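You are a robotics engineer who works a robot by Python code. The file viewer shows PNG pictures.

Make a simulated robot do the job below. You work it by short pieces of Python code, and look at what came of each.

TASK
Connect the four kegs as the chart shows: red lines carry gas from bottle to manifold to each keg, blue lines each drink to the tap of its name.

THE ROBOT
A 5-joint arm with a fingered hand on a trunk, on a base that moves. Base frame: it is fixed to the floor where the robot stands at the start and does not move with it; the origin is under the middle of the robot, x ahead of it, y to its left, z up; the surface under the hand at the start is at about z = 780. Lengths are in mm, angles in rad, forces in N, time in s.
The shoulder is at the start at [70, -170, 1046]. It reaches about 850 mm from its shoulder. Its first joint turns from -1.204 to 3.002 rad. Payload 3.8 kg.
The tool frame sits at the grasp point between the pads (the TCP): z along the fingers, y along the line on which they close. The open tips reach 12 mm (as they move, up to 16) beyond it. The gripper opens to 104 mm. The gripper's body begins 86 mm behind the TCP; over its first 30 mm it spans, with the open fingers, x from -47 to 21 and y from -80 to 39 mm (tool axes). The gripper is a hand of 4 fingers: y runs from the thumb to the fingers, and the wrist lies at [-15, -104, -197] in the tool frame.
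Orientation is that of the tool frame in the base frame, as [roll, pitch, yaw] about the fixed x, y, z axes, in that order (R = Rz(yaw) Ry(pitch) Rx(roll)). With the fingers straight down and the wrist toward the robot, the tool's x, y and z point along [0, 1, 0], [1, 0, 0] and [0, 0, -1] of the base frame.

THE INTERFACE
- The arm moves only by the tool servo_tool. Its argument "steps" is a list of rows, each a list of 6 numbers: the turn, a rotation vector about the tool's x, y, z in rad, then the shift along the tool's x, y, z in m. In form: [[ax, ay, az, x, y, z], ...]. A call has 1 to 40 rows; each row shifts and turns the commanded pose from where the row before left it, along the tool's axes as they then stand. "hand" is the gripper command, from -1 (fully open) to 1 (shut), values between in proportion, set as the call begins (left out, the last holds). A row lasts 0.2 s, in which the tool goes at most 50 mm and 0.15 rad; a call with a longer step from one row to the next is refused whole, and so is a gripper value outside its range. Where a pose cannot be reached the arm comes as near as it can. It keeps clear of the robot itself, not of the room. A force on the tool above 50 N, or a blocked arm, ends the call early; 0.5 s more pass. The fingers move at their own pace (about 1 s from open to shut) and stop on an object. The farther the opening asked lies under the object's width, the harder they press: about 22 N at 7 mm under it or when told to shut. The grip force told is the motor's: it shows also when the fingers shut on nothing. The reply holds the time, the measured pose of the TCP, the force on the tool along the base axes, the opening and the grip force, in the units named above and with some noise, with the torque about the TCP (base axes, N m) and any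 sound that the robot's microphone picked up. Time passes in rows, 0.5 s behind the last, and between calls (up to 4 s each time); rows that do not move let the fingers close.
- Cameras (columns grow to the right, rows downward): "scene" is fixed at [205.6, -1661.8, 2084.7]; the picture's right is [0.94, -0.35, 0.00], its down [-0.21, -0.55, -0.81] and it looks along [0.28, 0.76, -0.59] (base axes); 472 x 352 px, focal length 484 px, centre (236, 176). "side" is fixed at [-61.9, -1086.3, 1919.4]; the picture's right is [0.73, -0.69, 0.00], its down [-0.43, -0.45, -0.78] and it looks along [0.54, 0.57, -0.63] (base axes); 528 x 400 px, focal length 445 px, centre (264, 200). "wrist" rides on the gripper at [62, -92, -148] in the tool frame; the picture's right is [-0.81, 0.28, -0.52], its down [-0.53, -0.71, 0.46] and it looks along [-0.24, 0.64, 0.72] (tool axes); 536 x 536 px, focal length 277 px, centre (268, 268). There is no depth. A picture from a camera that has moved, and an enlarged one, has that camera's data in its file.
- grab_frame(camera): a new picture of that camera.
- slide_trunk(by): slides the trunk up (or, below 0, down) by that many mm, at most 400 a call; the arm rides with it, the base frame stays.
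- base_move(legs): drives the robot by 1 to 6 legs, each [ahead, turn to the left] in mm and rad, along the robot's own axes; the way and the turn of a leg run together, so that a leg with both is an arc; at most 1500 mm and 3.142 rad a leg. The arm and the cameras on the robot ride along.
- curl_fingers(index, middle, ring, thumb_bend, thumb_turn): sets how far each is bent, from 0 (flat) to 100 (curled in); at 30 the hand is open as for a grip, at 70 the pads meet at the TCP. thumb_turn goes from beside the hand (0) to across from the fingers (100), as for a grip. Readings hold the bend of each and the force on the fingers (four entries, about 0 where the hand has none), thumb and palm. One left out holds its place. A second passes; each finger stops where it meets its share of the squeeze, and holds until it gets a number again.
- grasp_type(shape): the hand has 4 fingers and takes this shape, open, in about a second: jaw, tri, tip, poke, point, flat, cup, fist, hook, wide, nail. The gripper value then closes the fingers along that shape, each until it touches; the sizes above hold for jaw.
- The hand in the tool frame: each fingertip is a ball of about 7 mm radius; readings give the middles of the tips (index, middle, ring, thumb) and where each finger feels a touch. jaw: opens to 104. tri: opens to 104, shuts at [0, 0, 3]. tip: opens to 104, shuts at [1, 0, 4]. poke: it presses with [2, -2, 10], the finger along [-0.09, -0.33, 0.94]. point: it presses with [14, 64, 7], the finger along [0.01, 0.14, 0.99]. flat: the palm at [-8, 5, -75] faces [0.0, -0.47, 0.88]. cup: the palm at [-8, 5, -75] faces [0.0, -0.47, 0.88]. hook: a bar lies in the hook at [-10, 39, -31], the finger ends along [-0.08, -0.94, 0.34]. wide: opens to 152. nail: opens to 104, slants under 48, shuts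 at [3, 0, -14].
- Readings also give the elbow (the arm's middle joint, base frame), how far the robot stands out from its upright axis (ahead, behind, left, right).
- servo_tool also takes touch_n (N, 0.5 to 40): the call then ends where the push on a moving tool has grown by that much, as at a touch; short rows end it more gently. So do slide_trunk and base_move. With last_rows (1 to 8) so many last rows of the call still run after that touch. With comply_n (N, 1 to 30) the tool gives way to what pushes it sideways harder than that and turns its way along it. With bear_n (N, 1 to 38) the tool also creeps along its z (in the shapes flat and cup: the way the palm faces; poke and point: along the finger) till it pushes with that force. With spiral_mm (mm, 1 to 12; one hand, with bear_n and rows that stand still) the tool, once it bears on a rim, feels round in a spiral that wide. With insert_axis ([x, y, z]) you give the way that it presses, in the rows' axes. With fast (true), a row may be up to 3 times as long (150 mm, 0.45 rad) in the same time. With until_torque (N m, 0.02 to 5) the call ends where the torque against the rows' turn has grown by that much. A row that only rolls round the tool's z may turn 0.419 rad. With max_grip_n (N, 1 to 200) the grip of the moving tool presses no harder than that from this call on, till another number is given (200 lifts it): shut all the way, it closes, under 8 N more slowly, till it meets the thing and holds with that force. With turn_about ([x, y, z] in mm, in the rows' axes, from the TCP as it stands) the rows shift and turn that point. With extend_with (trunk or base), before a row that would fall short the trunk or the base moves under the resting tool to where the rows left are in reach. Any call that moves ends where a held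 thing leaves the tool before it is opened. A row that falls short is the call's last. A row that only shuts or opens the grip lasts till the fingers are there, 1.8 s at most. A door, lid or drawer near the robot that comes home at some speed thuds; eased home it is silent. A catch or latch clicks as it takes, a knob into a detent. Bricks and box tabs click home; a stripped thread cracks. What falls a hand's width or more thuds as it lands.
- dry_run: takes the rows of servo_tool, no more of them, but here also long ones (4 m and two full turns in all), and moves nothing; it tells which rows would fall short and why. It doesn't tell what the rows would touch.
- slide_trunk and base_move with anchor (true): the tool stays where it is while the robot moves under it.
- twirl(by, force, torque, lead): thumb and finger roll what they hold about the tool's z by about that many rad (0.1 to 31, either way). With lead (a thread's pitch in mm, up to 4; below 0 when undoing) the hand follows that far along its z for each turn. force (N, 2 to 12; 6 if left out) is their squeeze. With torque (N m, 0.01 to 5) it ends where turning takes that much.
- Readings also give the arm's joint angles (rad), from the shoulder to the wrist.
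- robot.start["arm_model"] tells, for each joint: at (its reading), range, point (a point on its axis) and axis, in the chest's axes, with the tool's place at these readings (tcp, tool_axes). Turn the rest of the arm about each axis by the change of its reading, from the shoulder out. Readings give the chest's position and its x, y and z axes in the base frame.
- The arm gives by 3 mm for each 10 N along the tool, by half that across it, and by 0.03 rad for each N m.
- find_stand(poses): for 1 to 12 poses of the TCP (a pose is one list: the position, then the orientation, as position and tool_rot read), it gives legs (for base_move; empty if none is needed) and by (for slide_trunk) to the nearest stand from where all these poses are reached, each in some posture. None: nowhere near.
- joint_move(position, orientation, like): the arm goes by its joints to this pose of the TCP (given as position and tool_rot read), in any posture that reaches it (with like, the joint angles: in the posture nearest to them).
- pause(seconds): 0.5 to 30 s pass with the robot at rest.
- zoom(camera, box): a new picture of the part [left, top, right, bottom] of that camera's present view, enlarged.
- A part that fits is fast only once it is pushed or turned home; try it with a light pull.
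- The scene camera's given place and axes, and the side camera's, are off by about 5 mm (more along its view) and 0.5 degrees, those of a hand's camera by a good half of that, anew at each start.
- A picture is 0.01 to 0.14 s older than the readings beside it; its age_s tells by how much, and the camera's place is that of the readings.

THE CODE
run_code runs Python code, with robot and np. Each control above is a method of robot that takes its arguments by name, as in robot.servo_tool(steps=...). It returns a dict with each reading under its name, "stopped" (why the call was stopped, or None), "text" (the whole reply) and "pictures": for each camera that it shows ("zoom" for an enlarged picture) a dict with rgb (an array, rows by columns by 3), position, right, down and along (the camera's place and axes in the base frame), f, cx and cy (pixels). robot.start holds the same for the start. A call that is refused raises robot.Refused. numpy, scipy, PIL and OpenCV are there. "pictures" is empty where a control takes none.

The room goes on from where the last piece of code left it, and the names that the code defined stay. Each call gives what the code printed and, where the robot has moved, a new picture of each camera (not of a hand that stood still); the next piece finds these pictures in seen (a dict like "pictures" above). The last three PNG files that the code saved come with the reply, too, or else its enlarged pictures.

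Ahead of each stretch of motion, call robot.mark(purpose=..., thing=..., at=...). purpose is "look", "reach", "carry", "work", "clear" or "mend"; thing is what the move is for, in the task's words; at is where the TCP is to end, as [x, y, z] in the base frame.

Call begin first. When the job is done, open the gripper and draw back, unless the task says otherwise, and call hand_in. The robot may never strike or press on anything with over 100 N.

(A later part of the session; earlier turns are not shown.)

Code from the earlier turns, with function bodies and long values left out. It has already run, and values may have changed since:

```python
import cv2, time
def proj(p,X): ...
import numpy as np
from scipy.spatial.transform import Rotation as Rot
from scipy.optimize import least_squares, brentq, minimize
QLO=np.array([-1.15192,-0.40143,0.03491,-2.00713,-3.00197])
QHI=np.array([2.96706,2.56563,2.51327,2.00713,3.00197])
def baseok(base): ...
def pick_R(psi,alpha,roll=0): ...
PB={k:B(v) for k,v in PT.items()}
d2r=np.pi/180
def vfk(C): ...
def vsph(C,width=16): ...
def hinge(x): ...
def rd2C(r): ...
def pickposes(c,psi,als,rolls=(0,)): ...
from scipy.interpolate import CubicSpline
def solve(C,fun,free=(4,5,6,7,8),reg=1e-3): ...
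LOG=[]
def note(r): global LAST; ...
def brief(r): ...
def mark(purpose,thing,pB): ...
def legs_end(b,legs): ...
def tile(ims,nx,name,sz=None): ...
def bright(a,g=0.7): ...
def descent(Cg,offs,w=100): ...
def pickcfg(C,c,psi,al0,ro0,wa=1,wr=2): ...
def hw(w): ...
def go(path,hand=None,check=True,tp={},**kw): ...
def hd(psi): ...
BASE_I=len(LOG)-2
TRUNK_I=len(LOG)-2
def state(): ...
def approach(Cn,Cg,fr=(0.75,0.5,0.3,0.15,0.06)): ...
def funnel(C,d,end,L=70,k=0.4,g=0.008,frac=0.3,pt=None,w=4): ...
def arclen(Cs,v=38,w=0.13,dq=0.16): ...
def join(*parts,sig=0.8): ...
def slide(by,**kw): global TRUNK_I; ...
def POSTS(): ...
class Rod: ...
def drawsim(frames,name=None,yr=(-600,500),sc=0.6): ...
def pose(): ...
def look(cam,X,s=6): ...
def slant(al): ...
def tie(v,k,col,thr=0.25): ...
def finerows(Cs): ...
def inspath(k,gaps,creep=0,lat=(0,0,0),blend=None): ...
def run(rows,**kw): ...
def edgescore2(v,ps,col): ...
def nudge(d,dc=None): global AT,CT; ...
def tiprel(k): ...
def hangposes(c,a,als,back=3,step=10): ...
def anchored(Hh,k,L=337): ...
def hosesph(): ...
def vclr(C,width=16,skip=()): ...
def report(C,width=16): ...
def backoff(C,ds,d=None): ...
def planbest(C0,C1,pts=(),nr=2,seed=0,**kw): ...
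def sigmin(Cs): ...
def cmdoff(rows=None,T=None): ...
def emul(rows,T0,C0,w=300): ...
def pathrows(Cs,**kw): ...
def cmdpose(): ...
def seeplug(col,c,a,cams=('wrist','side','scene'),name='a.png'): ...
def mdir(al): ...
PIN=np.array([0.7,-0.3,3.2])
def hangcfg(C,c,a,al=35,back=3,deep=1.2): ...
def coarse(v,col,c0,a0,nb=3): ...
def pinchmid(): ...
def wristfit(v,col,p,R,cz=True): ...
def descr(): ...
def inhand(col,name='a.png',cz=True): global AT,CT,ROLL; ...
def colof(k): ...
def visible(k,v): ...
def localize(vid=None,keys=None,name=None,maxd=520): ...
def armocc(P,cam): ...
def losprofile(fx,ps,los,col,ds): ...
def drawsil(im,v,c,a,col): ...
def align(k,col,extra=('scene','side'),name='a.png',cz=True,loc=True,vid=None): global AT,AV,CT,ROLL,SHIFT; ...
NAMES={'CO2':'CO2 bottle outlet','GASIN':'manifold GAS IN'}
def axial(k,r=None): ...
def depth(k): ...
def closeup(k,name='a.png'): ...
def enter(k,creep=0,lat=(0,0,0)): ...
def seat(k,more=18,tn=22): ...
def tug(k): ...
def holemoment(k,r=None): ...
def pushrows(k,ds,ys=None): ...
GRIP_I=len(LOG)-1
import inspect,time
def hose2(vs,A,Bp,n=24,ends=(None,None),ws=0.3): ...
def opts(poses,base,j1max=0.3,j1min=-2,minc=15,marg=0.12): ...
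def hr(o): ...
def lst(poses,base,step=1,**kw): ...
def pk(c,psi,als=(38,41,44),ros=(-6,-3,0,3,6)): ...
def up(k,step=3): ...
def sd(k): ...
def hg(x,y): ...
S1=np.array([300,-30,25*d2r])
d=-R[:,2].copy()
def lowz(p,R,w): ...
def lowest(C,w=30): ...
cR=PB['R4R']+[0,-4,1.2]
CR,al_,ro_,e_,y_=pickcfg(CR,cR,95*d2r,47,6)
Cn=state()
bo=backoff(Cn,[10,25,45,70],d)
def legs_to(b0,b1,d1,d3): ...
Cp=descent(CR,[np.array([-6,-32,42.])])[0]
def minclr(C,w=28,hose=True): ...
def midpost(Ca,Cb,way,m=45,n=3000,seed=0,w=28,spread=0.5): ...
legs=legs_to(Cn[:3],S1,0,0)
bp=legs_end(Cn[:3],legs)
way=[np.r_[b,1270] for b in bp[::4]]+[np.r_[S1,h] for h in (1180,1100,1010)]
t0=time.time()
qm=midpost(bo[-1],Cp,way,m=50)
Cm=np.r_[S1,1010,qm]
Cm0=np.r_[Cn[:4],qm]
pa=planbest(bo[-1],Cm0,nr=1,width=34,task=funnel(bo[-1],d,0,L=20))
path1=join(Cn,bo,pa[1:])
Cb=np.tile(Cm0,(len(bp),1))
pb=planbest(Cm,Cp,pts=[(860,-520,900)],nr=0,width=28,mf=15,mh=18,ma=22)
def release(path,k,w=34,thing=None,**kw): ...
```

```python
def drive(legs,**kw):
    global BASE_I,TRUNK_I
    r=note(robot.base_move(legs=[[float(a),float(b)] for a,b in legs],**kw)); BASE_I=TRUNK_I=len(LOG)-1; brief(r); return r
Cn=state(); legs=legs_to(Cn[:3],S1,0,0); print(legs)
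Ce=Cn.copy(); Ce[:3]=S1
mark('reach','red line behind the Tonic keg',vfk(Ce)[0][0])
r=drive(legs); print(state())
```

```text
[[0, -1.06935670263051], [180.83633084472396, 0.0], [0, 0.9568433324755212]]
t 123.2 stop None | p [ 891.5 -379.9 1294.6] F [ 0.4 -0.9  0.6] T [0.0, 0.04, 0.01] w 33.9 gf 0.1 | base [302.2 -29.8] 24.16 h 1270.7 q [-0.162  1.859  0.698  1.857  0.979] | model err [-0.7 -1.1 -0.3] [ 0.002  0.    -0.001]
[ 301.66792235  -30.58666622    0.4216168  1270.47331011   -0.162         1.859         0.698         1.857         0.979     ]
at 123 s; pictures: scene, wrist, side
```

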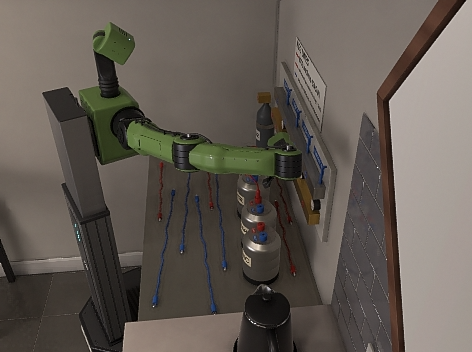

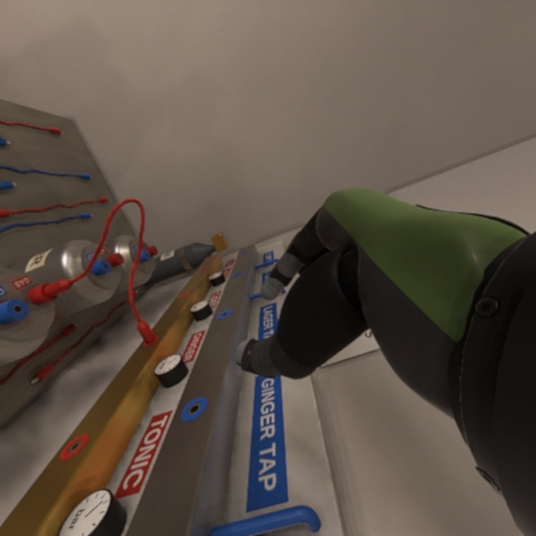

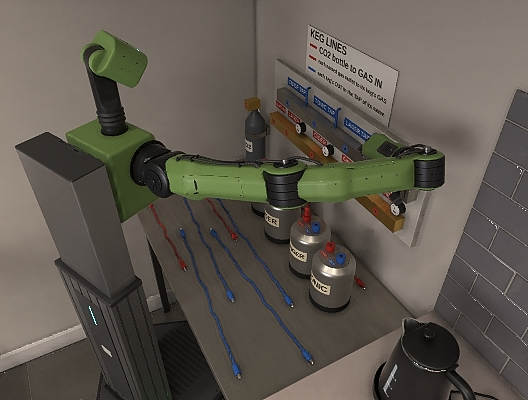

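```python
x,sh=localize('v_s1',name='a.png')
Cn=state(); best=[]
for h in range(960,1041,10):
    for ps_ in (92,95,98):
        C=np.r_[Cn[:3],h,CR[4:]]; C,al_,ro_,e_,y_=pickcfg(C,cR,ps_*d2r,47,6); c_=vclr(C,28); p,R,Ph,rh=vsph(C,28)[:4]; z=(Ph[0][:,2]-rh-780.5).min()
        if z>-0.3 and e_<0.5: print(h,ps_,'al %.1f ro %.1f z %.1f'%(al_,ro_,z),C[4:].round(2),report(C,28))
```

```text
holes ['gT', 'tL', 'tG', 'kGo'] tool shift [-0.8 -1.5  0.8] rot [-0.002   0.0012  0.0009] res 0.5
960 98 al 49.0 ro 6.3 z 0.8 [-0.61  1.77  0.86  1.16  2.63] fing 0@0 hand 19@0 arm 11@0 body 27@0 self 267@0 cam 79@0 hose 257@0 jlim 0.37
970 98 al 47.8 ro 6.1 z 0.9 [-0.62  1.77  0.87  1.14  2.6 ] fing 0@0 hand 19@0 arm 15@0 body 37@0 self 267@0 cam 79@0 hose 253@0 jlim 0.40
980 98 al 46.5 ro 5.9 z 1.0 [-0.64  1.77  0.89  1.11  2.58] fing 0@0 hand 19@0 arm 19@0 body 47@0 self 268@0 cam 79@0 hose 250@0 jlim 0.42
990 95 al 49.3 ro 6.3 z 0.5 [-0.62  1.73  0.91  1.07  2.62] fing -0@0 hand 21@0 arm 14@0 body 57@0 self 269@0 cam 82@0 hose 253@0 jlim 0.39
990 98 al 45.2 ro 5.8 z 1.0 [-0.66  1.77  0.9   1.08  2.56] fing 1@0 hand 16@0 arm 23@0 body 57@0 self 268@0 cam 79@0 hose 246@0 jlim 0.44
1000 95 al 47.7 ro 6.1 z 0.9 [-0.64  1.73  0.93  1.04  2.59] fing 0@0 hand 17@0 arm 19@0 body 67@0 self 269@0 cam 82@0 hose 249@0 jlim 0.41
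1000 98 al 43.8 ro 5.6 z 1.1 [-0.67  1.77  0.92  1.05  2.54] fing 1@0 hand 13@0 arm 27@0 body 67@0 self 268@0 cam 80@0 hose 242@0 jlim 0.47
1010 95 al 46.1 ro 5.9 z 1.0 [-0.66  1.73  0.95  1.01  2.57] fing 1@0 hand 13@0 arm 24@0 body 77@0 self 269@0 cam 83@0 hose 244@0 jlim 0.44
1010 98 al 42.3 ro 5.5 z 1.1 [-0.69  1.77  0.94  1.02  2.51] fing 1@0 hand 10@0 arm 32@0 body 77@0 self 268@0 cam 80@0 hose 238@0 jlim 0.46
1020 92 al 48.5 ro 6.2 z 0.9 [-0.64  1.69  0.97  0.96  2.6 ] fing 0@0 hand 14@0 arm 21@0 body 87@0 self 271@0 cam 85@0 hose 247@0 jlim 0.41
1020 95 al 44.4 ro 5.7 z 1.1 [-0.67  1.73  0.96  0.97  2.54] fing 1@0 hand 9@0 arm 29@0 body 87@0 self 269@0 cam 83@0 hose 239@0 jlim 0.46
1020 98 al 40.8 ro 5.3 z 1.2 [-0.7   1.77  0.95  0.98  2.49] fing 1@0 hand 6@0 arm 37@0 body 87@0 self 268@0 cam 81@0 hose 233@0 jlim 0.45
1030 92 al 46.6 ro 5.9 z 1.0 [-0.66  1.69  0.99  0.93  2.57] fing 0@0 hand 9@0 arm 27@0 body 97@0 self 271@0 cam 86@0 hose 241@0 jlim 0.43
1030 95 al 42.7 ro 5.5 z 1.1 [-0.69  1.73  0.98  0.94  2.52] fing 1@0 hand 6@0 arm 35@0 body 97@0 self 269@0 cam 84@0 hose 234@0 jlim 0.46
1030 98 al 39.2 ro 5.1 z 1.2 [-0.72  1.77  0.97  0.95  2.47] fing 1@0 hand 3@0 arm 41@0 body 97@0 self 268@0 cam 82@0 hose 229@0 jlim 0.43
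1040 92 al 44.6 ro 5.7 z 1.1 [-0.68  1.7   1.    0.89  2.54] fing 1@0 hand 5@0 arm 33@0 body 107@0 self 271@0 cam 87@0 hose 235@0 jlim 0.46
1040 95 al 40.9 ro 5.3 z 1.2 [-0.71  1.74  1.    0.9   2.49] fing 1@0 hand 2@0 arm 41@0 body 107@0 self 269@0 cam 85@0 hose 229@0 jlim 0.44
1040 98 al 37.6 ro 5.0 z 1.3 [-0.74  1.77  0.99  0.91  2.45] fing 1@0 hand 1@0 arm 39@0 body 107@0 self 268@0 cam 83@0 hose 224@0 jlim 0.42
at 123 s; pictures: a.png
```

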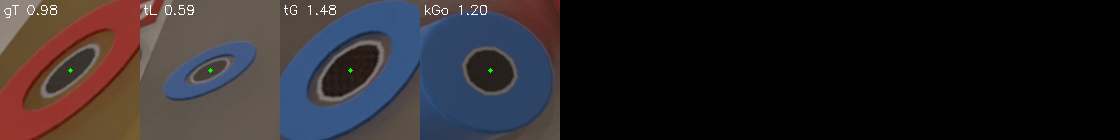

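```python
Cn=state(); Cb=np.tile(Cn,(10,1)); Cb[:,3]=np.linspace(Cn[3],1003,10); print(report(Cb,34))
assert minclr(Cb,34).min()>35
mark('reach','red line behind the Tonic keg',cR+[-6,-32,42])
r=slide(1003-Cn[3])
Cn=state(); CR,al_,ro_,e_,y_=pickcfg(np.r_[Cn[:4],CR[4:]],cR,95*d2r,47,6); print(al_,ro_,e_,report(CR,28))
Cp=descent(CR,[np.array([-2,-26,36.])])[0]
pb=planbest(Cn,Cp,nr=0,width=32,mf=18,mh=20,ma=24); print(report(pb,32)); print(vfk(pb[::3])[0].round())
c_=vclr(pb,32); print(c_['hand'].min(1).round(),c_['fing'].min(1).round(),c_['arm'].min(1).round())
```

```text
fing 46@9 hand 68@5 arm 52@9 body 70@9 self 261@0 cam 63@1 hose 164@9 jlim 0.15
t 126.8 stop None | p [ 891.6 -378.1 1027.3] F [-0.9 -0.8  0.8] T [0.01, 0.03, -0.02] w 33.9 gf 0.0 | base [302.3 -30.6] 24.15 h 1004.5 q [-0.162  1.857  0.7    1.855  0.979] | model err [-0.9  1.3 -0.5] [ 0.001 -0.    -0.   ]
46.94677372285995 5.9929858425306275 0.00026984956970984615 fing 0@0 hand 15@0 arm 21@0 body 71@0 self 269@0 cam 82@0 hose 247@0 jlim 0.42
costs [4746]
fing 15@21 hand 20@7 arm 30@21 body 71@0 self 261@0 cam 40@10 hose 164@0 jlim 0.15
[[ 892. -379. 1027.]
 [ 903. -383.  998.]
 [ 912. -388.  968.]
 [ 919. -391.  939.]
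 [ 925. -392.  911.]
 [ 932. -394.  883.]
 [ 938. -397.  856.]
 [ 946. -400.  828.]]
[73. 66. 58. 49. 40. 31. 23. 20. 22. 29. 36. 36. 40. 35. 32. 29. 26. 25. 24. 23. 24. 24.] [46. 39. 34. 32. 25. 20. 18. 18. 18. 18. 18. 18. 18. 18. 18. 19. 19. 20. 21. 21. 18. 15.] [53. 53. 54. 54. 54. 54. 55. 55. 55. 56. 57. 57. 58. 58. 59. 59. 59. 58. 50. 43. 36. 30.]
at 127 s; pictures: scene, wrist, side
```

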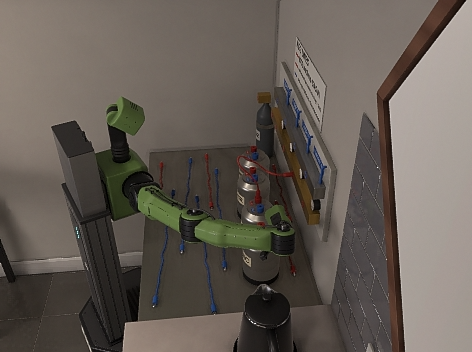

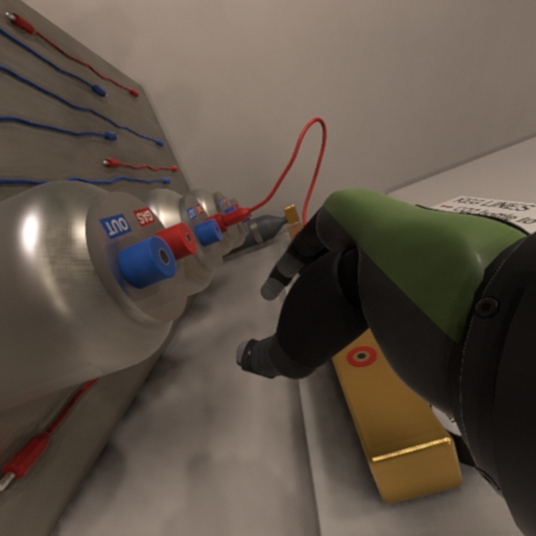

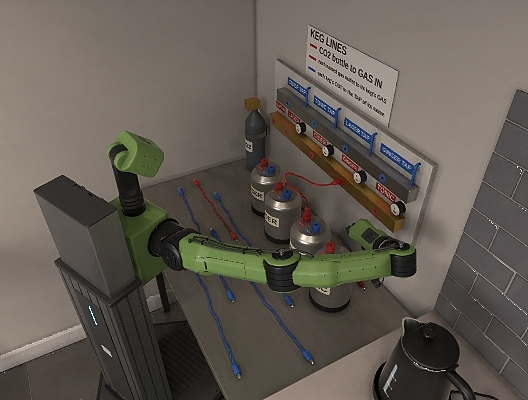

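```python
pb=planbest(Cn,Cp,nr=0,width=30,mf=24,mh=26,ma=26); print(report(pb,30))
c_=vclr(pb,30); print(c_['hand'].min(1).round(),c_['fing'].min(1).round())
r=go(join(pb),hand=hw(29),tp=dict(v=30,w=0.12))
c,a=seeplug('r',PB['R4R'],hd(-90*d2r),cams=('wrist','scene'))
```

```text
costs [4932]
fing 15@21 hand 24@21 arm 30@21 body 71@0 self 261@0 cam 42@10 hose 164@0 jlim 0.15
[73. 66. 59. 50. 42. 34. 27. 25. 27. 34. 40. 41. 42. 38. 34. 31. 28. 27. 26. 26. 25. 24.] [46. 40. 36. 32. 27. 24. 24. 23. 25. 25. 25. 25. 25. 25. 24. 24. 24. 24. 24. 23. 19. 15.]
t 131.1 stop None | p [ 946.1 -401.7  828.9] F [ 0.3 -1.  -1.1] T [-0.01, 0.02, 0.01] w 30.6 gf 0.1 | base [302.3 -30.5] 24.15 h 1004.5 q [-0.637  1.754  0.792  1.178  2.608] | model err [ 0.5 -0.1  1.6] [ 0.    -0.001  0.001]
    {"joints allow a turn about the tool's z of": [0.0, 0.0]}
   rows 19 miss [ 0.5 -1.4  0.6] [-0.06  0.07  0.03] dq [ 0.35  -0.003 -0.001 -0.001  0.    -0.001]
plug at [ 949.2 -367.2  788.7] axis [-0.028 -0.999  0.037] heading -91.6 dip -2.1 mask fit [ 950.1 -368.   788. ]
at 131 s; pictures: scene, wrist, side, a.png
```

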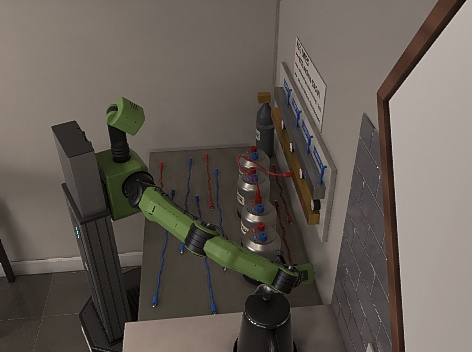

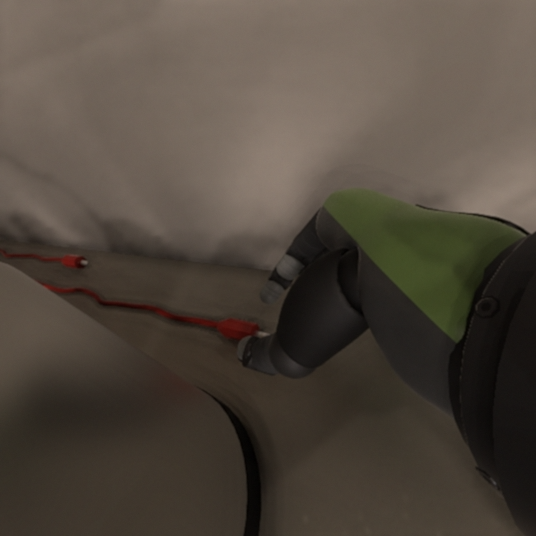

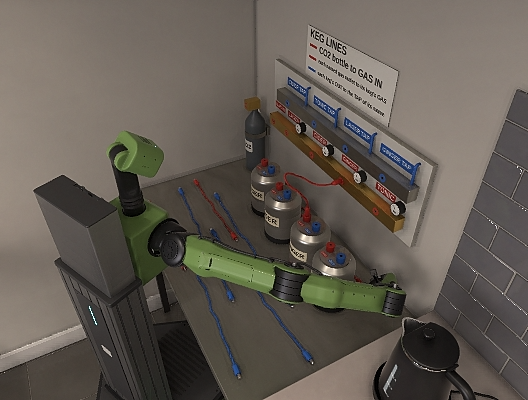

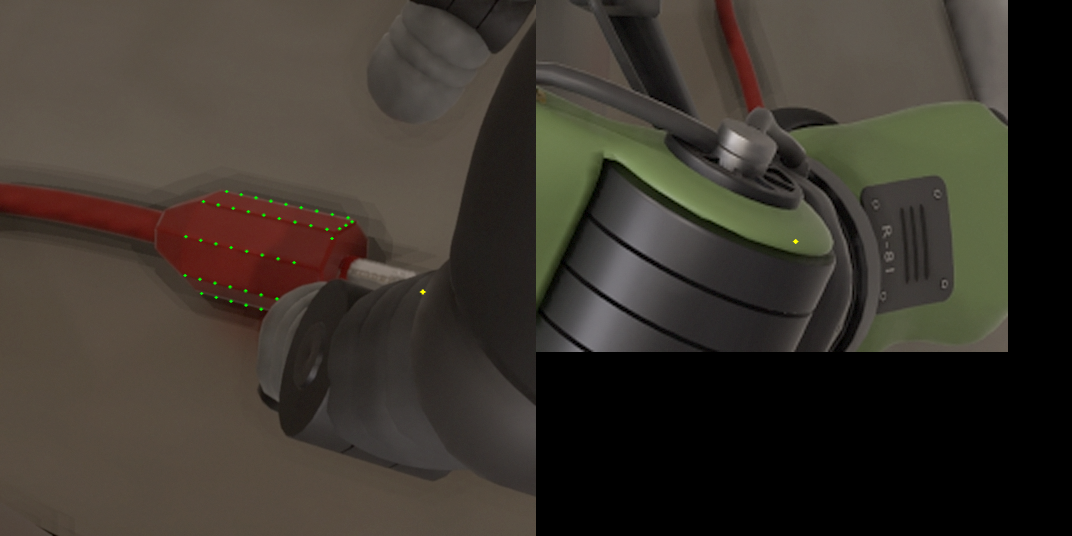

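```python
def pinch(thing,**kw):
    global GRIP_I
    r=run([[0.]*6],hand=1.0,**kw); GRIP_I=len(LOG)-1; return r
cR=np.array([c[0],c[1]-3.5,790.5]); Cn=state()
CR,al_,ro_,e_,y_=pickcfg(Cn,cR,94*d2r,47,6); print(al_,ro_,e_,report(CR,29))
pa=join(approach(Cn,CR),sig=0.4); print(report(pa,29))
mark('reach','plug of the red line behind the Tonic keg',vfk(CR)[0][0])
r=go(pa,tp=dict(v=12,w=0.08),touch_n=6)
if not r['stopped']: r=pinch('')
tile([bright(look('wrist',cR,4)['rgb'])],1,'a.png')
```

```text
47.51264768892196 6.0698674541605 0.0026701563973527695 fing 0@0 hand 15@0 arm 21@0 body 72@0 self 270@0 cam 84@0 hose 246@0 jlim 0.41
fing 0@7 hand 15@7 arm 20@5 body 72@0 self 268@0 cam 78@0 hose 246@7 jlim 0.39
t 133.5 stop None | p [ 949.2 -375.2  793.2] F [ 1.  -1.3  5.8] T [-0.01, -0.06, -0.04] w 29.0 gf 0.0 | base [301.7 -30.3] 24.14 h 1004.2 q [-0.639  1.721  0.939  1.012  2.595] | model err [ 0.  -0.3  1.3] [ 0.001 -0.002 -0.002]
    {'touch': [[-5.1, 21.2, 10.6], None, None, None], "joints allow a turn about the tool's z of": [0.0, 0.0]}
   rows 6 miss [-0.7 -1.6  1.1] [ 0.22 -0.11 -0.21] dq [-0.862  0.001 -0.002 -0.005  0.005  0.002]
t 135.0 stop None | p [ 949.6 -373.1  794. ] F [0.8 0.2 2.8] T [-0.03, 0.02, 0.0] w 11.7 gf 14.6 | base [301.5 -29.2] 24.15 h 1004.3 q [-0.639  1.723  0.941  1.011  2.597] | model err [ 0.3 -0.4  1.5] [ 0.    -0.001 -0.001]
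    {'mean force': [0.59, -0.51, 2.7], 'touch': [[0.1, 5.9, 3.7], None, None, [-1.9, -10.0, 3.1]], "joints allow a turn about the tool's z of": [0.0, 0.0]}
at 135 s; pictures: scene, wrist, side, a.png
```

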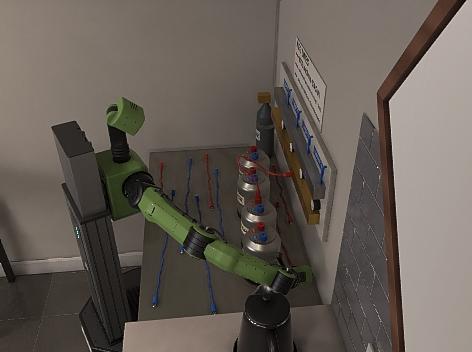

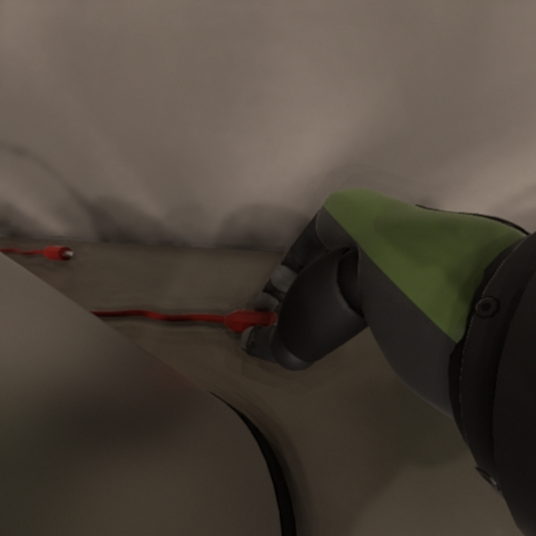

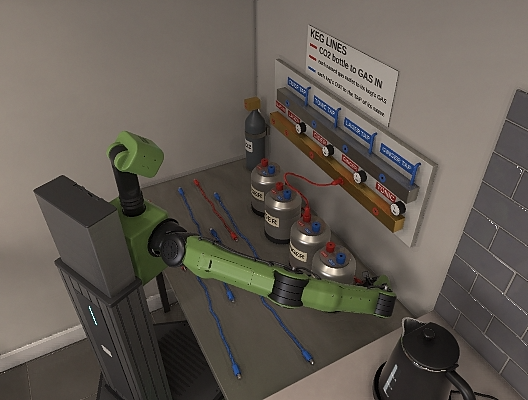

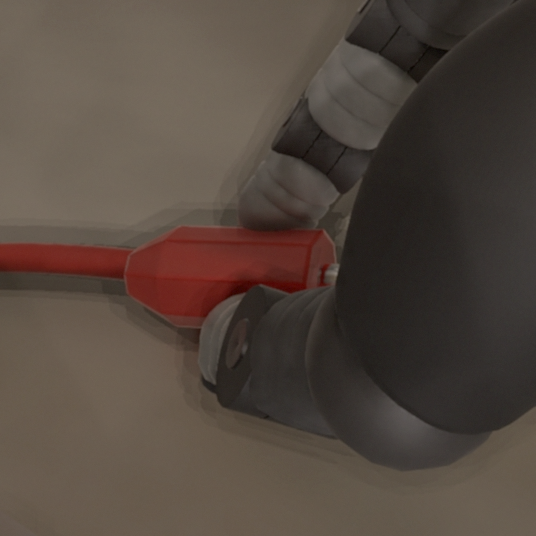

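```python
from scipy.ndimage import map_coordinates
def topview(cams=('side','scene'),z=783.5,name='a.png',xr=(380,1030),yr=(-600,500),sc=0.8,s=1.7,ctr=(700,-60,790)):
    ims=[]
    Yg,Xg=np.meshgrid(np.arange(yr[1],yr[0],-1/sc),np.arange(xr[1],xr[0],-1/sc)); P=np.c_[Xg.ravel(),Yg.ravel(),np.full(Xg.size,z)]
    for cm in cams:
        v=look(cm,ctr,s); uv=proj(v,P)-0.5
        im=bright(cv2.remap(v['rgb'],uv[:,0].reshape(Xg.shape).astype(np.float32),uv[:,1].reshape(Xg.shape).astype(np.float32),cv2.INTER_CUBIC))
        for x in range(400,1001,100):
            r_=int((xr[1]-x)*sc); im[r_,::4]=255; cv2.putText(im,str(x),(2,r_-2),0,0.4,(255,255,0),1)
        for y in range(-500,501,100):
            c_=int((yr[1]-y)*sc); im[::4,min(c_,im.shape[1]-1)]=255; cv2.putText(im,str(y),(c_+2,12),0,0.4,(255,255,0),1)
        ims.append(im)
    tile(ims,2,name)
topview(); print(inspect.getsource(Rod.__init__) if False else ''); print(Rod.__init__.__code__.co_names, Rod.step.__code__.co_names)
```

```text
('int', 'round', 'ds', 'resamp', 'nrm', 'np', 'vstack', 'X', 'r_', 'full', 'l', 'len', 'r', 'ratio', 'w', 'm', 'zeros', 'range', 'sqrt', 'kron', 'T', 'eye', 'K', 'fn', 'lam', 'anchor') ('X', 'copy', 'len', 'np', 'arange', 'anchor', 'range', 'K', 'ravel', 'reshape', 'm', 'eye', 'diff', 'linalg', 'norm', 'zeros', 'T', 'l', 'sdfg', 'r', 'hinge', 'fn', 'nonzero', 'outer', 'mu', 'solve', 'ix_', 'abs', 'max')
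at 135 s; pictures: a.png
```

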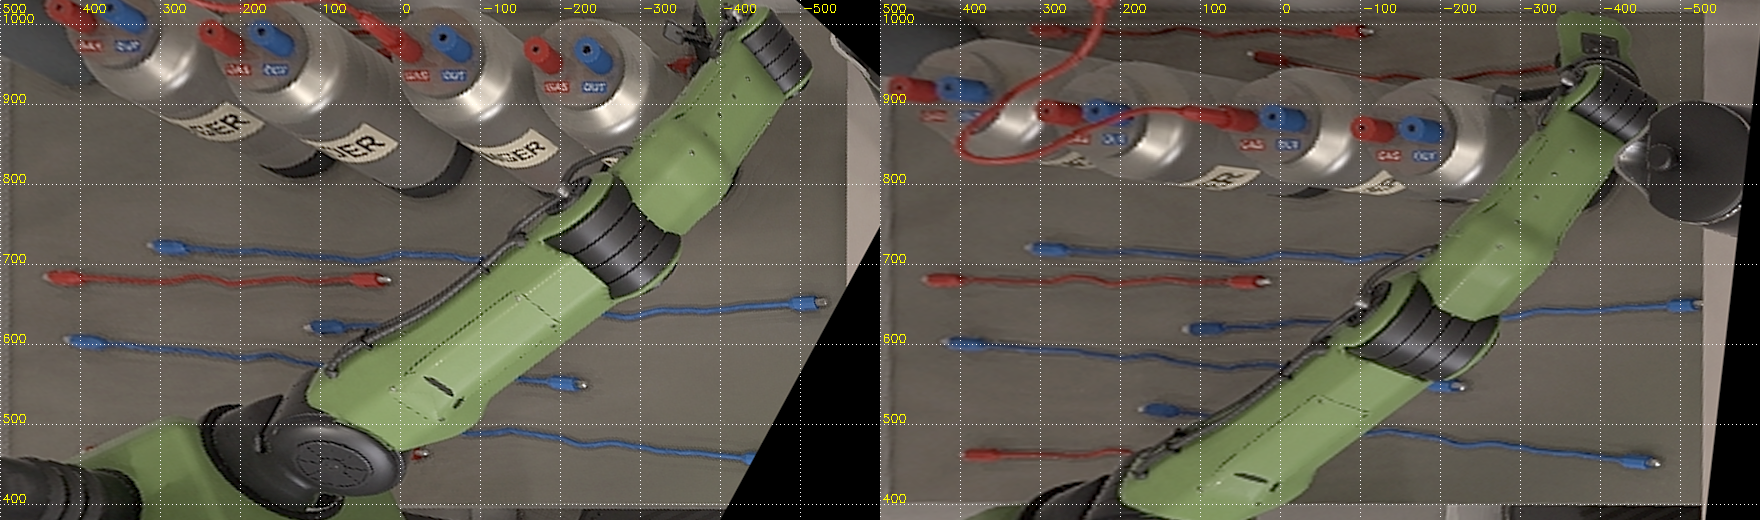

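```python
Cn=state(); base=Cn[:3]
for Y in (-55,-90):
    print('pick',Y); lst(pk([665,Y,789.5],90,(38,41,44),(-6,0,6)),base,j1max=0.4)
print('lay'); lst(pickposes(np.array([685,-430,795.]),90*d2r,(15,25,35,45),(-15,0,15)),base,j1max=0.4)
print('lay 70'); lst(pickposes(np.array([685,-430,795.]),70*d2r,(15,25,35,45),(-15,0,15)),base,j1max=0.4)
```

```text
pick -55
pick -90
   (38, -6) 1215 [-0.84  0.67  2.28 -0.42  1.36] arm 95 hand 47 fing -0 hose 191
   (41, -6) 1217 [-0.85  0.68  2.24 -0.34  1.4 ] arm 88 hand 43 fing -0 hose 191
   (41, 0) 1189 [-0.87  0.87  2.36 -0.48  1.63] arm 100 hand 41 fing 1 hose 187
   (44, -6) 1217 [-0.85  0.69  2.21 -0.26  1.44] arm 80 hand 39 fing -1 hose 192
   (44, 0) 1194 [-0.87  0.85  2.31 -0.38  1.64] arm 92 hand 37 fing 1 hose 188
   (44, 6) 1175 [-0.9   1.05  2.38 -0.47  1.88] arm 102 hand 34 fing -0 hose 184
lay
   (15, -15) 1446 [-0.46  0.65  0.65  0.7   1.05] arm 71 hand 74 fing 3 hose 301
   (15, 0) 1378 [-0.84  0.95  1.25  0.25  1.43] arm 93 hand 68 fing 7 hose 292
   (25, -15) 1399 [-0.57  0.74  0.74  0.82  1.25] arm 37 hand 46 fing 3 hose 307
   (25, 0) 1355 [-0.85  0.98  1.15  0.49  1.57] arm 61 hand 57 fing 7 hose 306
   (35, 0) 1327 [-0.84  1.    1.04  0.73  1.7 ] arm 28 hand 29 fing 7 hose 314
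   (45, 15) 1271 [-0.98  1.19  1.08  0.87  2.09] arm 18 hand 10 fing 3 hose 325
lay 70
   (15, 0) 1456 [-0.58  0.69  1.01  0.12  1.41] arm 123 hand 78 fing 7 hose 288
   (25, 0) 1430 [-0.63  0.73  0.97  0.33  1.56] arm 90 hand 68 fing 7 hose 313
   (25, 15) 1342 [-1.01  1.13  1.37  0.17  2.09] arm 93 hand 59 fing 3 hose 292
   (35, 0) 1407 [-0.62  0.75  0.86  0.57  1.68] arm 56 hand 55 fing 7 hose 328
   (35, 15) 1340 [-0.93  1.05  1.22  0.4   2.11] arm 62 hand 47 fing 3 hose 320
   (45, -15) 1392 [-0.26  0.63  0.16  1.24  1.5 ] arm 19 hand 39 fing 3 hose 309
   (45, 0) 1381 [-0.59  0.75  0.73  0.82  1.79] arm 23 hand 33 fing 7 hose 335
   (45, 15) 1332 [-0.85  0.98  1.07  0.63  2.15] arm 30 hand 29 fing 3 hose 339
at 135 s; pictures: none, as the robot has not moved
```

```python
AT=-slant(47.5); CT=PIN+[0,-1.5,0]-3.5*AT
p,R=pose(); c0=p+R@CT; a0=R@AT; print(c0,a0)
rd=Rod(np.array([c0-22*a0,[935,-250,784],[935,-120,784],[953,-6,786]]),337); print(rd.X.round()[[0,1,2,3,-4,-3,-2,-1]],len(rd.X),rd.end())
def poscfg(C,c,Rg,w=100):
    return solve(C,lambda p,R:np.r_[10*(p+R@PIN-c),w*Rot.from_matrix(R@Rg.T).as_rotvec()])[0]
def ori(C):
    R=vfk(C)[1][0]; ps=np.arctan2(R[1,1],R[0,1])+np.pi/2; a=hd(ps); return 'psi %.0f al %.0f ro %.0f'%(ps/d2r,np.arctan2(R[:,2]@a,R[:,0]@a)/d2r,-np.arcsin(R[2,1])/d2r)
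Cn=state()
for h,pts in ((1004,[(945,-420,830),(915,-470,880),(840,-490,910),(760,-470,930),(700,-420,950)]),(1190,[(700,-420,1136),(680,-300,1120),(670,-200,1090),(670,-230,1000),(675,-300,900),(690,-380,830),(705,-420,795)])):
    C=Cn.copy(); C[3]=h
    for c_ in pts:
        C=poscfg(C,np.array(c_,float),pick_R(95*d2r,35*d2r,0)); print(h,c_,C[4:].round(2),ori(C),report(C,12))
```

```text
[ 947.27870107 -367.1101441   792.20461327] [ 0.06873945 -0.99763001 -0.00304081]
[[ 948. -365.  794.]
 [ 946. -345.  792.]
 [ 944. -328.  791.]
 [ 942. -311.  789.]
 [ 953.   -6.  786.]
 [ 956.   15.  786.]
 [ 958.   29.  787.]
 [ 960.   40.  787.]] 25 (array([956.,  15., 786.]), array([0.16, 0.99, 0.02]))
1004 (945, -420, 830) [-0.67  1.79  0.72  1.22  2.45] psi 100 al 39 ro 2 fing 19@0 hand 21@0 arm 45@0 body 71@0 self 267@0 cam 70@0 hose 247@0 jlim 0.48
1004 (915, -470, 880) [-0.67  1.79  0.44  1.49  2.46] psi 100 al 39 ro 2 fing 48@0 hand 37@0 arm -6@0 body 71@0 self 267@0 cam 60@0 hose 245@0 jlim 0.41
1004 (840, -490, 910) [-0.68  1.75  0.23  1.86  2.43] psi 107 al 45 ro 5 fing 54@0 hand -16@0 arm -56@0 body 71@0 self 269@0 cam 51@0 hose 255@0 jlim 0.14
1004 (760, -470, 930) [-0.66  1.71  0.25  2.23  2.43] psi 124 al 61 ro 7 fing 37@0 hand -22@0 arm -65@0 body 71@0 self 270@0 cam 54@0 hose 268@0 jlim -0.22
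1004 (700, -420, 950) [-0.46  1.62  0.72  2.47  2.58] psi 155 al 85 ro -4 fing 5@0 hand 3@0 arm 5@0 body 71@0 self 273@0 cam 65@0 hose 219@0 jlim -0.46
1190 (700, -420, 1136) [-0.46  1.62  0.72  2.47  2.58] psi 155 al 85 ro -4 fing 132@0 hand 56@0 arm 21@0 body 257@0 self 273@0 cam 65@0 hose 214@0 jlim -0.46
1190 (680, -300, 1120) [-0.45  1.63  1.38  2.16  2.62] psi 173 al 93 ro -8 fing 112@0 hand 72@0 arm 53@0 body 257@0 self 273@0 cam 61@0 hose 88@0 jlim -0.15
1190 (670, -200, 1090) [-0.53  1.72  1.66  1.73  2.56] psi 168 al 89 ro -1 fing 80@0 hand 61@0 arm 48@0 body 257@0 self 248@0 cam 59@0 hose 20@0 jlim 0.28
1190 (670, -230, 1000) [-0.75  1.6   1.52  1.67  2.34] psi 154 al 89 ro -3 fing 14@0 hand -30@0 arm -24@0 body 257@0 self 275@0 cam 50@0 hose 82@0 jlim 0.34
1190 (675, -300, 900) [-0.91  1.44  1.25  1.58  2.12] psi 135 al 78 ro 0 fing -8@0 hand -11@0 arm 46@0 body 257@0 self 272@0 cam 44@0 hose 161@0 jlim 0.25
1190 (690, -380, 830) [-0.93  1.34  1.01  1.44  1.99] psi 119 al 62 ro 3 fing 14@0 hand 7@0 arm -17@0 body 257@0 self 265@0 cam 46@0 hose 251@0 jlim 0.22
1190 (705, -420, 795) [-0.91  1.29  0.93  1.31  1.94] psi 110 al 52 ro 3 fing 3@0 hand -21@0 arm -21@0 body 257@0 self 261@0 cam 52@0 hose 297@0 jlim 0.24
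at 135 s; pictures: none, as the robot has not moved
```

```python
for (X_,Y_) in [(665,-60),(665,-120),(665,-200),(665,-270),(560,-300),(560,-380),(720,-380),(735,-110),(735,-280)]:
    print((X_,Y_),' | '.join('%d: %s'%(ps_,hr(opts(pk([X_,Y_,789.5],ps_,(39,41,43),(-6,-3,0,3,6)),base,j1max=0.6,minc=12))) for ps_ in (30,45,60,75,90,105,120)))
```

```text
(665, -60) 30: - | 45: - | 60: - | 75: 8:1236-1451 | 90: - | 105: - | 120: 15:1120-1128
(665, -120) 30: - | 45: - | 60: - | 75: 15:1258-1472 | 90: 15:1209-1259 | 105: 15:1197-1216 | 120: 15:1180-1192
(665, -200) 30: - | 45: - | 60: - | 75: 15:1340-1459 | 90: 15:1282-1326 | 105: 15:1251-1273 | 120: 10:1227-1240
(665, -270) 30: - | 45: - | 60: - | 75: 15:1366-1451 | 90: 15:1310-1350 | 105: 15:1273-1296 | 120: 6:1245-1257
(560, -300) 30: - | 45: - | 60: - | 75: 14:1414-1473 | 90: 13:1346-1387 | 105: - | 120: -
(560, -380) 30: - | 45: - | 60: 2:1476-1476 | 75: 15:1403-1449 | 90: 15:1343-1379 | 105: 1:1321-1321 | 120: -
(720, -380) 30: - | 45: - | 60: 15:1406-1469 | 75: 15:1335-1390 | 90: 15:1284-1320 | 105: 12:1241-1265 | 120: 8:1202-1217
(735, -110) 30: - | 45: - | 60: - | 75: 12:1165-1371 | 90: 15:1158-1199 | 105: 15:1156-1170 | 120: 12:1140-1149
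(735, -280) 30: - | 45: - | 60: 6:1416-1464 | 75: 15:1321-1399 | 90: 15:1276-1314 | 105: 15:1241-1264 | 120: 15:1208-1223
at 135 s; pictures: none, as the robot has not moved
```

```python
H2=1345; Cn=state()
Rw=pick_R(85*d2r,35*d2r,0); C=np.r_[Cn[:3],H2,-0.8,1.0,1.1,0.7,1.7]; WP=[]
for c_ in [(690,-470,800),(680,-420,830),(668,-350,900),(664,-280,990),(668,-230,1080),(700,-250,1200),(800,-330,1300)]:
    C=poscfg(C,np.array(c_,float),Rw); WP.append(C); print(c_,C[4:].round(2),ori(C),report(C,12))
way=[np.r_[Cn[:3],h] for h in np.linspace(Cn[3],H2,8)]
Cl=descent(Cn,[np.array([-2,-20,30.])])[0]
qm=midpost(Cl,WP[-2],way,m=35,w=12); Cm=np.r_[Cn[:4],qm]; Cm2=np.r_[Cn[:3],H2,qm]; print(vfk(Cm)[0].round(),ori(Cm),(vfk(Cm)[1][0]@AT).round(2))
```

```text
(690, -470, 800) [-0.75  0.94  0.87  0.77  1.71] psi 83 al 33 ro -1 fing 11@0 hand 10@0 arm 29@0 body 391@0 self 225@0 cam 82@0 hose 347@0 jlim 0.40
(680, -420, 830) [-0.88  1.04  1.07  0.79  1.8 ] psi 91 al 40 ro 4 fing 41@0 hand 47@0 arm 57@0 body 391@0 self 237@0 cam 80@0 hose 295@0 jlim 0.27
(668, -350, 900) [-0.97  1.19  1.22  1.02  1.94] psi 106 al 56 ro 7 fing 33@0 hand 43@0 arm 93@0 body 391@0 self 252@0 cam 67@0 hose 215@0 jlim 0.18
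(664, -280, 990) [-0.95  1.33  1.35  1.28  2.09] psi 123 al 74 ro 5 fing 29@0 hand 29@0 arm 120@0 body 391@0 self 264@0 cam 56@0 hose 145@0 jlim 0.20
(668, -230, 1080) [-0.86  1.47  1.49  1.44  2.27] psi 139 al 85 ro 3 fing 87@0 hand 74@0 arm 88@0 body 391@0 self 273@0 cam 54@0 hose 73@0 jlim 0.29
(700, -250, 1200) [-0.64  1.64  1.41  1.8   2.53] psi 157 al 90 ro 2 fing 159@0 hand 101@0 arm 73@0 body 391@0 self 273@0 cam 57@0 hose 75@0 jlim 0.21
(800, -330, 1300) [-0.44  1.8   0.88  1.96  2.72] psi 140 al 73 ro 10 fing 88@0 hand 76@0 arm 87@0 body 391@0 self 265@0 cam 65@0 hose 213@0 jlim 0.04
mid cost 2.6 [-0.17  1.83  1.11  1.8   2.59]
[[ 807. -275. 1020.]] psi 146 al 61 ro -9 [ 0.83 -0.51 -0.23]
at 135 s; pictures: none, as the robot has not moved
```

```python
def bsolve(C,fun,w0=20,clr=None,w=12):
    """bounded IK, near the posture of C"""
    def f(q):
        C2=np.r_[C[:4],q]; p,R=[x[0] for x in vfk(C2)[:2]]; r=[fun(p,R),w0*(q-C[4:])]
        if clr:
            c_=vclr(C2,w); r+=[hinge(clr-c_[k].ravel()) for k in ('fing','hand','arm')]
        return np.concatenate(r)
    s=least_squares(f,np.clip(C[4:],QLO+0.13,QHI-0.13),bounds=(QLO+0.12,QHI-0.12)); return np.r_[C[:4],s.x]
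C=WP[0]; WP=[C]
for c_,dn in [((680,-420,830),0.1),((668,-350,900),0.2),((664,-280,990),0.3),((668,-230,1080),0.3),((700,-240,1170),0.2),((770,-300,1270),0.1),((850,-370,1330),0.1)]:
    C=bsolve(C,lambda p,R:np.r_[10*(p+R@PIN-c_),200*hinge(dn-(R@AT)[2])]); WP.append(C); print(c_,C[4:].round(2),ori(C),(-vfk(C)[1][0]@AT).round(2),report(C,12))
```

```text
(680, -420, 830) [-0.81  0.98  0.98  0.91  1.72] psi 92 al 42 ro -2 [-0.03  0.99 -0.1 ] fing 41@0 hand 35@0 arm 41@0 body 391@0 self 230@0 cam 74@0 hose 295@0 jlim 0.34
(668, -350, 900) [-0.97  1.22  1.22  1.12  1.33] psi 129 al 36 ro -16 [-0.58  0.79 -0.19] fing 35@0 hand 35@0 arm 99@0 body 391@0 self 255@0 cam 70@0 hose 202@0 jlim 0.19
(664, -280, 990) [-0.96  1.4   1.37  1.45  0.95] psi 166 al 25 ro -40 [-0.83  0.47 -0.29] fing 87@0 hand 74@0 arm 112@0 body 391@0 self 270@0 cam 73@0 hose 147@0 jlim 0.19
(668, -230, 1080) [-0.82  1.51  1.5   1.65  0.92] psi 189 al 16 ro -55 [-0.91  0.28 -0.3 ] fing 139@0 hand 95@0 arm 92@0 body 391@0 self 275@0 cam 70@0 hose 84@0 jlim 0.33
(700, -240, 1170) [-0.63  1.69  1.45  1.89  0.99] psi 212 al 6 ro -54 [-0.92  0.05 -0.38] fing 186@0 hand 100@0 arm 67@0 body 391@0 self 271@0 cam 62@0 hose 94@0 jlim 0.12
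(770, -300, 1270) [-0.3   1.64  1.11  1.89  2.3 ] psi 151 al 65 ro -21 [-0.88  0.37  0.28] fing 100@0 hand 72@0 arm 72@0 body 391@0 self 272@0 cam 45@0 hose 168@0 jlim 0.12
(850, -370, 1330) [-0.2   1.75  0.72  1.84  2.15] psi 140 al 41 ro -28 [-0.72  0.68 -0.1 ] fing 93@0 hand 92@0 arm 123@0 body 391@0 self 267@0 cam 39@0 hose 278@0 jlim 0.16
at 135 s; pictures: none, as the robot has not moved
```

```python
import copy
def spl(Cs,n=40):
    Cs=np.array(Cs); L=arclen(Cs); return CubicSpline(L,Cs,bc_type='natural')(np.linspace(0,L[-1],n))
Cn=state(); pbb=pb[::-1].copy(); pbb[:,:4]=Cn[:4]
pA=join(Cn,descent(Cn,[np.array([0,-4,10.])]),pbb[:19]); print(report(pA[4:],12),vfk(pA[-1])[0].round(),pA[-1,4:].round(2))
pT=np.tile(pA[-1],(10,1)); pT[:,3]=np.linspace(Cn[3],H2,10); print(report(pT,12))
def waypts(C,pts,w0=20,clr=None):
    out=[C]
    for c_,dn in pts:
        C=bsolve(C,lambda p,R:np.r_[10*(p+R@PIN-c_),200*hinge(dn-(R@AT)[2])],w0,clr); out.append(C)
    return np.array(out)
W_=waypts(WP[0],[((680,-420,830),0.1),((672,-350,900),0.2),((680,-280,990),0.3),((710,-230,1080),0.3),((760,-250,1210),0.2)])
pB=spl([pT[-1]]+list(W_[::-1])); print(report(pB,12))
r1=copy.deepcopy(rd); t0=time.time()
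fr=r1.follow(np.vstack([pA,pT]),CT,AT,rec=6); print(r1.end(),time.time()-t0)
r2=copy.deepcopy(r1); fr2=r2.follow(pB,CT,AT,rec=9); print(r2.end())
drawsim(fr,'a.png'); drawsim(fr2,'b.png')
```

```text
fing 17@0 hand 23@0 arm 24@0 body 72@0 self 263@55 cam 42@34 hose 177@55 jlim 0.25 [[ 905. -387.  997.]] [-0.22  1.82  0.69  1.76  1.16]
fing 31@0 hand 50@0 arm 49@0 body 72@0 self 263@0 cam 55@1 hose 177@1 jlim 0.25
fing 11@39 hand 10@39 arm 29@39 body 391@0 self 225@39 cam 55@1 hose 50@15 jlim 0.10
(array([ 902., -349.,  956.]), array([ 0.12,  0.02, -0.99])) 2.1184804439544678
(array([ 857., -291.,  788.]), array([ 0.95, -0.31,  0.08]))
at 135 s; pictures: a.png, b.png
```

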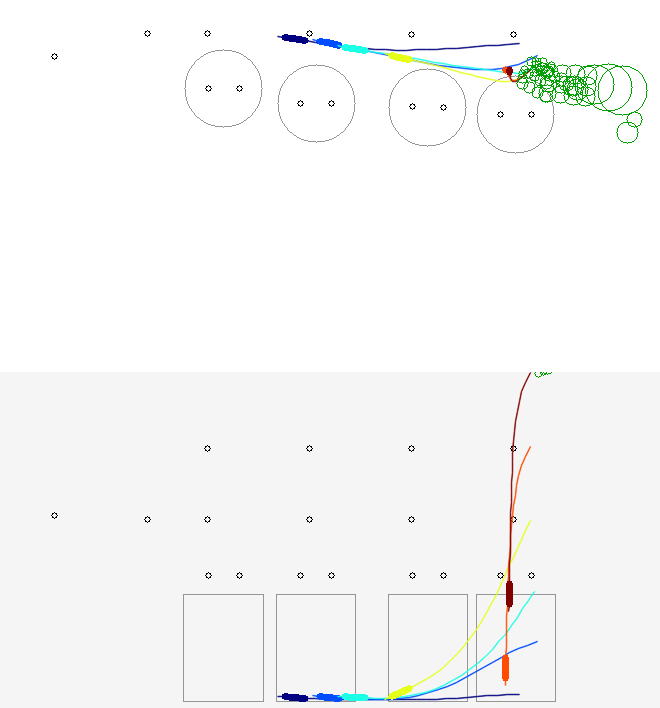

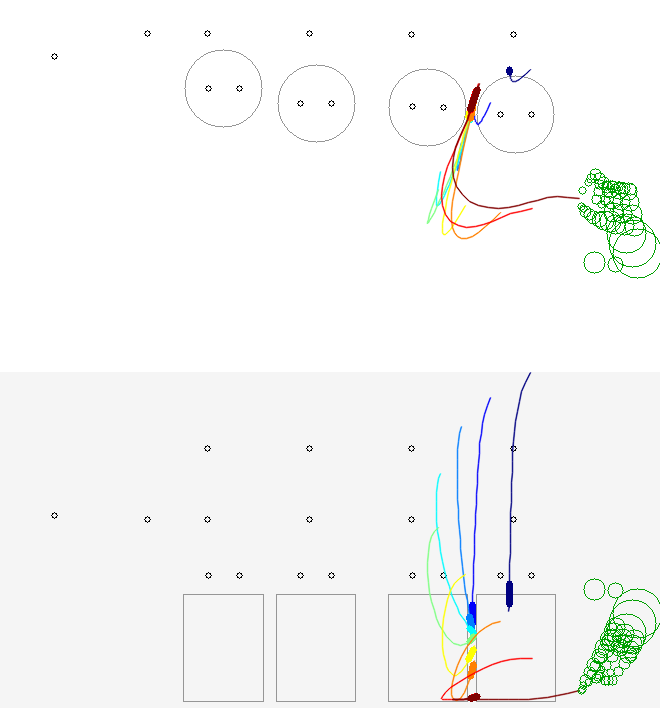

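```python
def waypts(C,pts,w0=20,clr=None,pr=True):
    out=[C]
    for c_,dn in pts:
        C=bsolve(C,lambda p,R:np.r_[10*(p+R@PIN-c_),200*hinge(dn-(R@AT)[2])],w0,clr); out.append(C); p,R=[x[0] for x in vfk(C)[:2]]
        if pr: print(c_,(p+R@PIN-c_).round(),C[4:].round(2),ori(C),(-R@AT).round(2),report(C,12))
    return np.array(out)
Wa=waypts(pT[-1],[((880,-375,1385),0.3),((815,-330,1410),0.3),((750,-260,1370),0.3),((720,-170,1260),0.3),((712,-135,1165),0.3),((700,-175,1080),0.3),((680,-260,980),0.3),((662,-350,890),0.2),((650,-410,828),0.1),((640,-450,797),0.05)],clr=35)
pB=spl(Wa,60); print(report(pB,12))
r2=copy.deepcopy(r1); fr2=r2.follow(pB,CT,AT,rec=10); print(r2.end()); drawsim(fr2,'b.png')
```

```text
(880, -375, 1385) [ 0.  0. -0.] [-0.13  1.88  0.69  1.88  1.19] psi 195 al -28 ro -29 [-0.37  0.38 -0.85] fing 121@0 hand 119@0 arm 131@0 body 391@0 self 259@0 cam 53@0 hose 323@0 jlim 0.13
(815, -330, 1410) [0. 0. 0.] [0.18 1.71 0.92 1.89 1.98] psi 171 al 17 ro -48 [-0.79  0.51 -0.34] fing 143@0 hand 128@0 arm 125@0 body 391@0 self 268@0 cam 28@0 hose 304@0 jlim 0.12
(750, -260, 1370) [2. 3. 1.] [0.11 1.65 1.31 1.89 2.19] psi 176 al 39 ro -40 [-0.98  0.16 -0.11] fing 174@0 hand 119@0 arm 101@0 body 391@0 self 270@0 cam 40@0 hose 235@0 jlim 0.12
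(720, -170, 1260) [ 0. -0.  0.] [-0.14  1.49  1.64  1.67  1.57] psi 202 al 14 ro -58 [-0.95  0.13 -0.29] fing 179@0 hand 98@0 arm 76@0 body 391@0 self 275@0 cam 40@0 hose 111@0 jlim 0.34
(712, -135, 1165) [ 0. -0.  0.] [-0.44  1.45  1.73  1.4   1.25] psi 190 al 13 ro -58 [-0.9   0.32 -0.3 ] fing 179@0 hand 127@0 arm 107@0 body 391@0 self 270@0 cam 61@0 hose 39@0 jlim 0.61
(700, -175, 1080) [0. 0. 0.] [-0.69  1.46  1.63  1.37  1.08] psi 179 al 19 ro -51 [-0.87  0.39 -0.3 ] fing 125@0 hand 101@0 arm 90@0 body 391@0 self 272@0 cam 69@0 hose 29@0 jlim 0.46
(680, -260, 980) [0. 0. 0.] [-0.92  1.39  1.43  1.3   1.01] psi 161 al 26 ro -37 [-0.81  0.51 -0.3 ] fing 77@0 hand 61@0 arm 99@0 body 391@0 self 270@0 cam 74@0 hose 128@0 jlim 0.23
(662, -350, 890) [-0.  0.  0.] [-1.02  1.26  1.28  1.09  0.98] psi 147 al 20 ro -21 [-0.65  0.63 -0.43] fing 44@0 hand 44@0 arm 108@0 body 391@0 self 259@0 cam 83@0 hose 209@0 jlim 0.13
(650, -410, 828) [-0. -0.  0.] [-0.99  1.1   1.18  0.88  0.94] psi 133 al 12 ro -13 [-0.47  0.68 -0.56] fing 37@0 hand 67@0 arm 72@0 body 391@0 self 244@0 cam 90@0 hose 274@0 jlim 0.17
(640, -450, 797) [-0. -0.  1.] [-1.03  1.1   1.22  0.6   0.97] psi 127 al 6 ro -2 [-0.43  0.61 -0.66] fing 10@0 hand 57@0 arm 75@0 body 391@0 self 245@0 cam 90@0 hose 311@0 jlim 0.12
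fing 10@59 hand 43@50 arm 71@56 body 391@0 self 243@57 cam 25@11 hose 23@36 jlim 0.08
(array([610., -97., 788.]), array([0.43, 0.9 , 0.08]))
at 135 s; pictures: b.png
```

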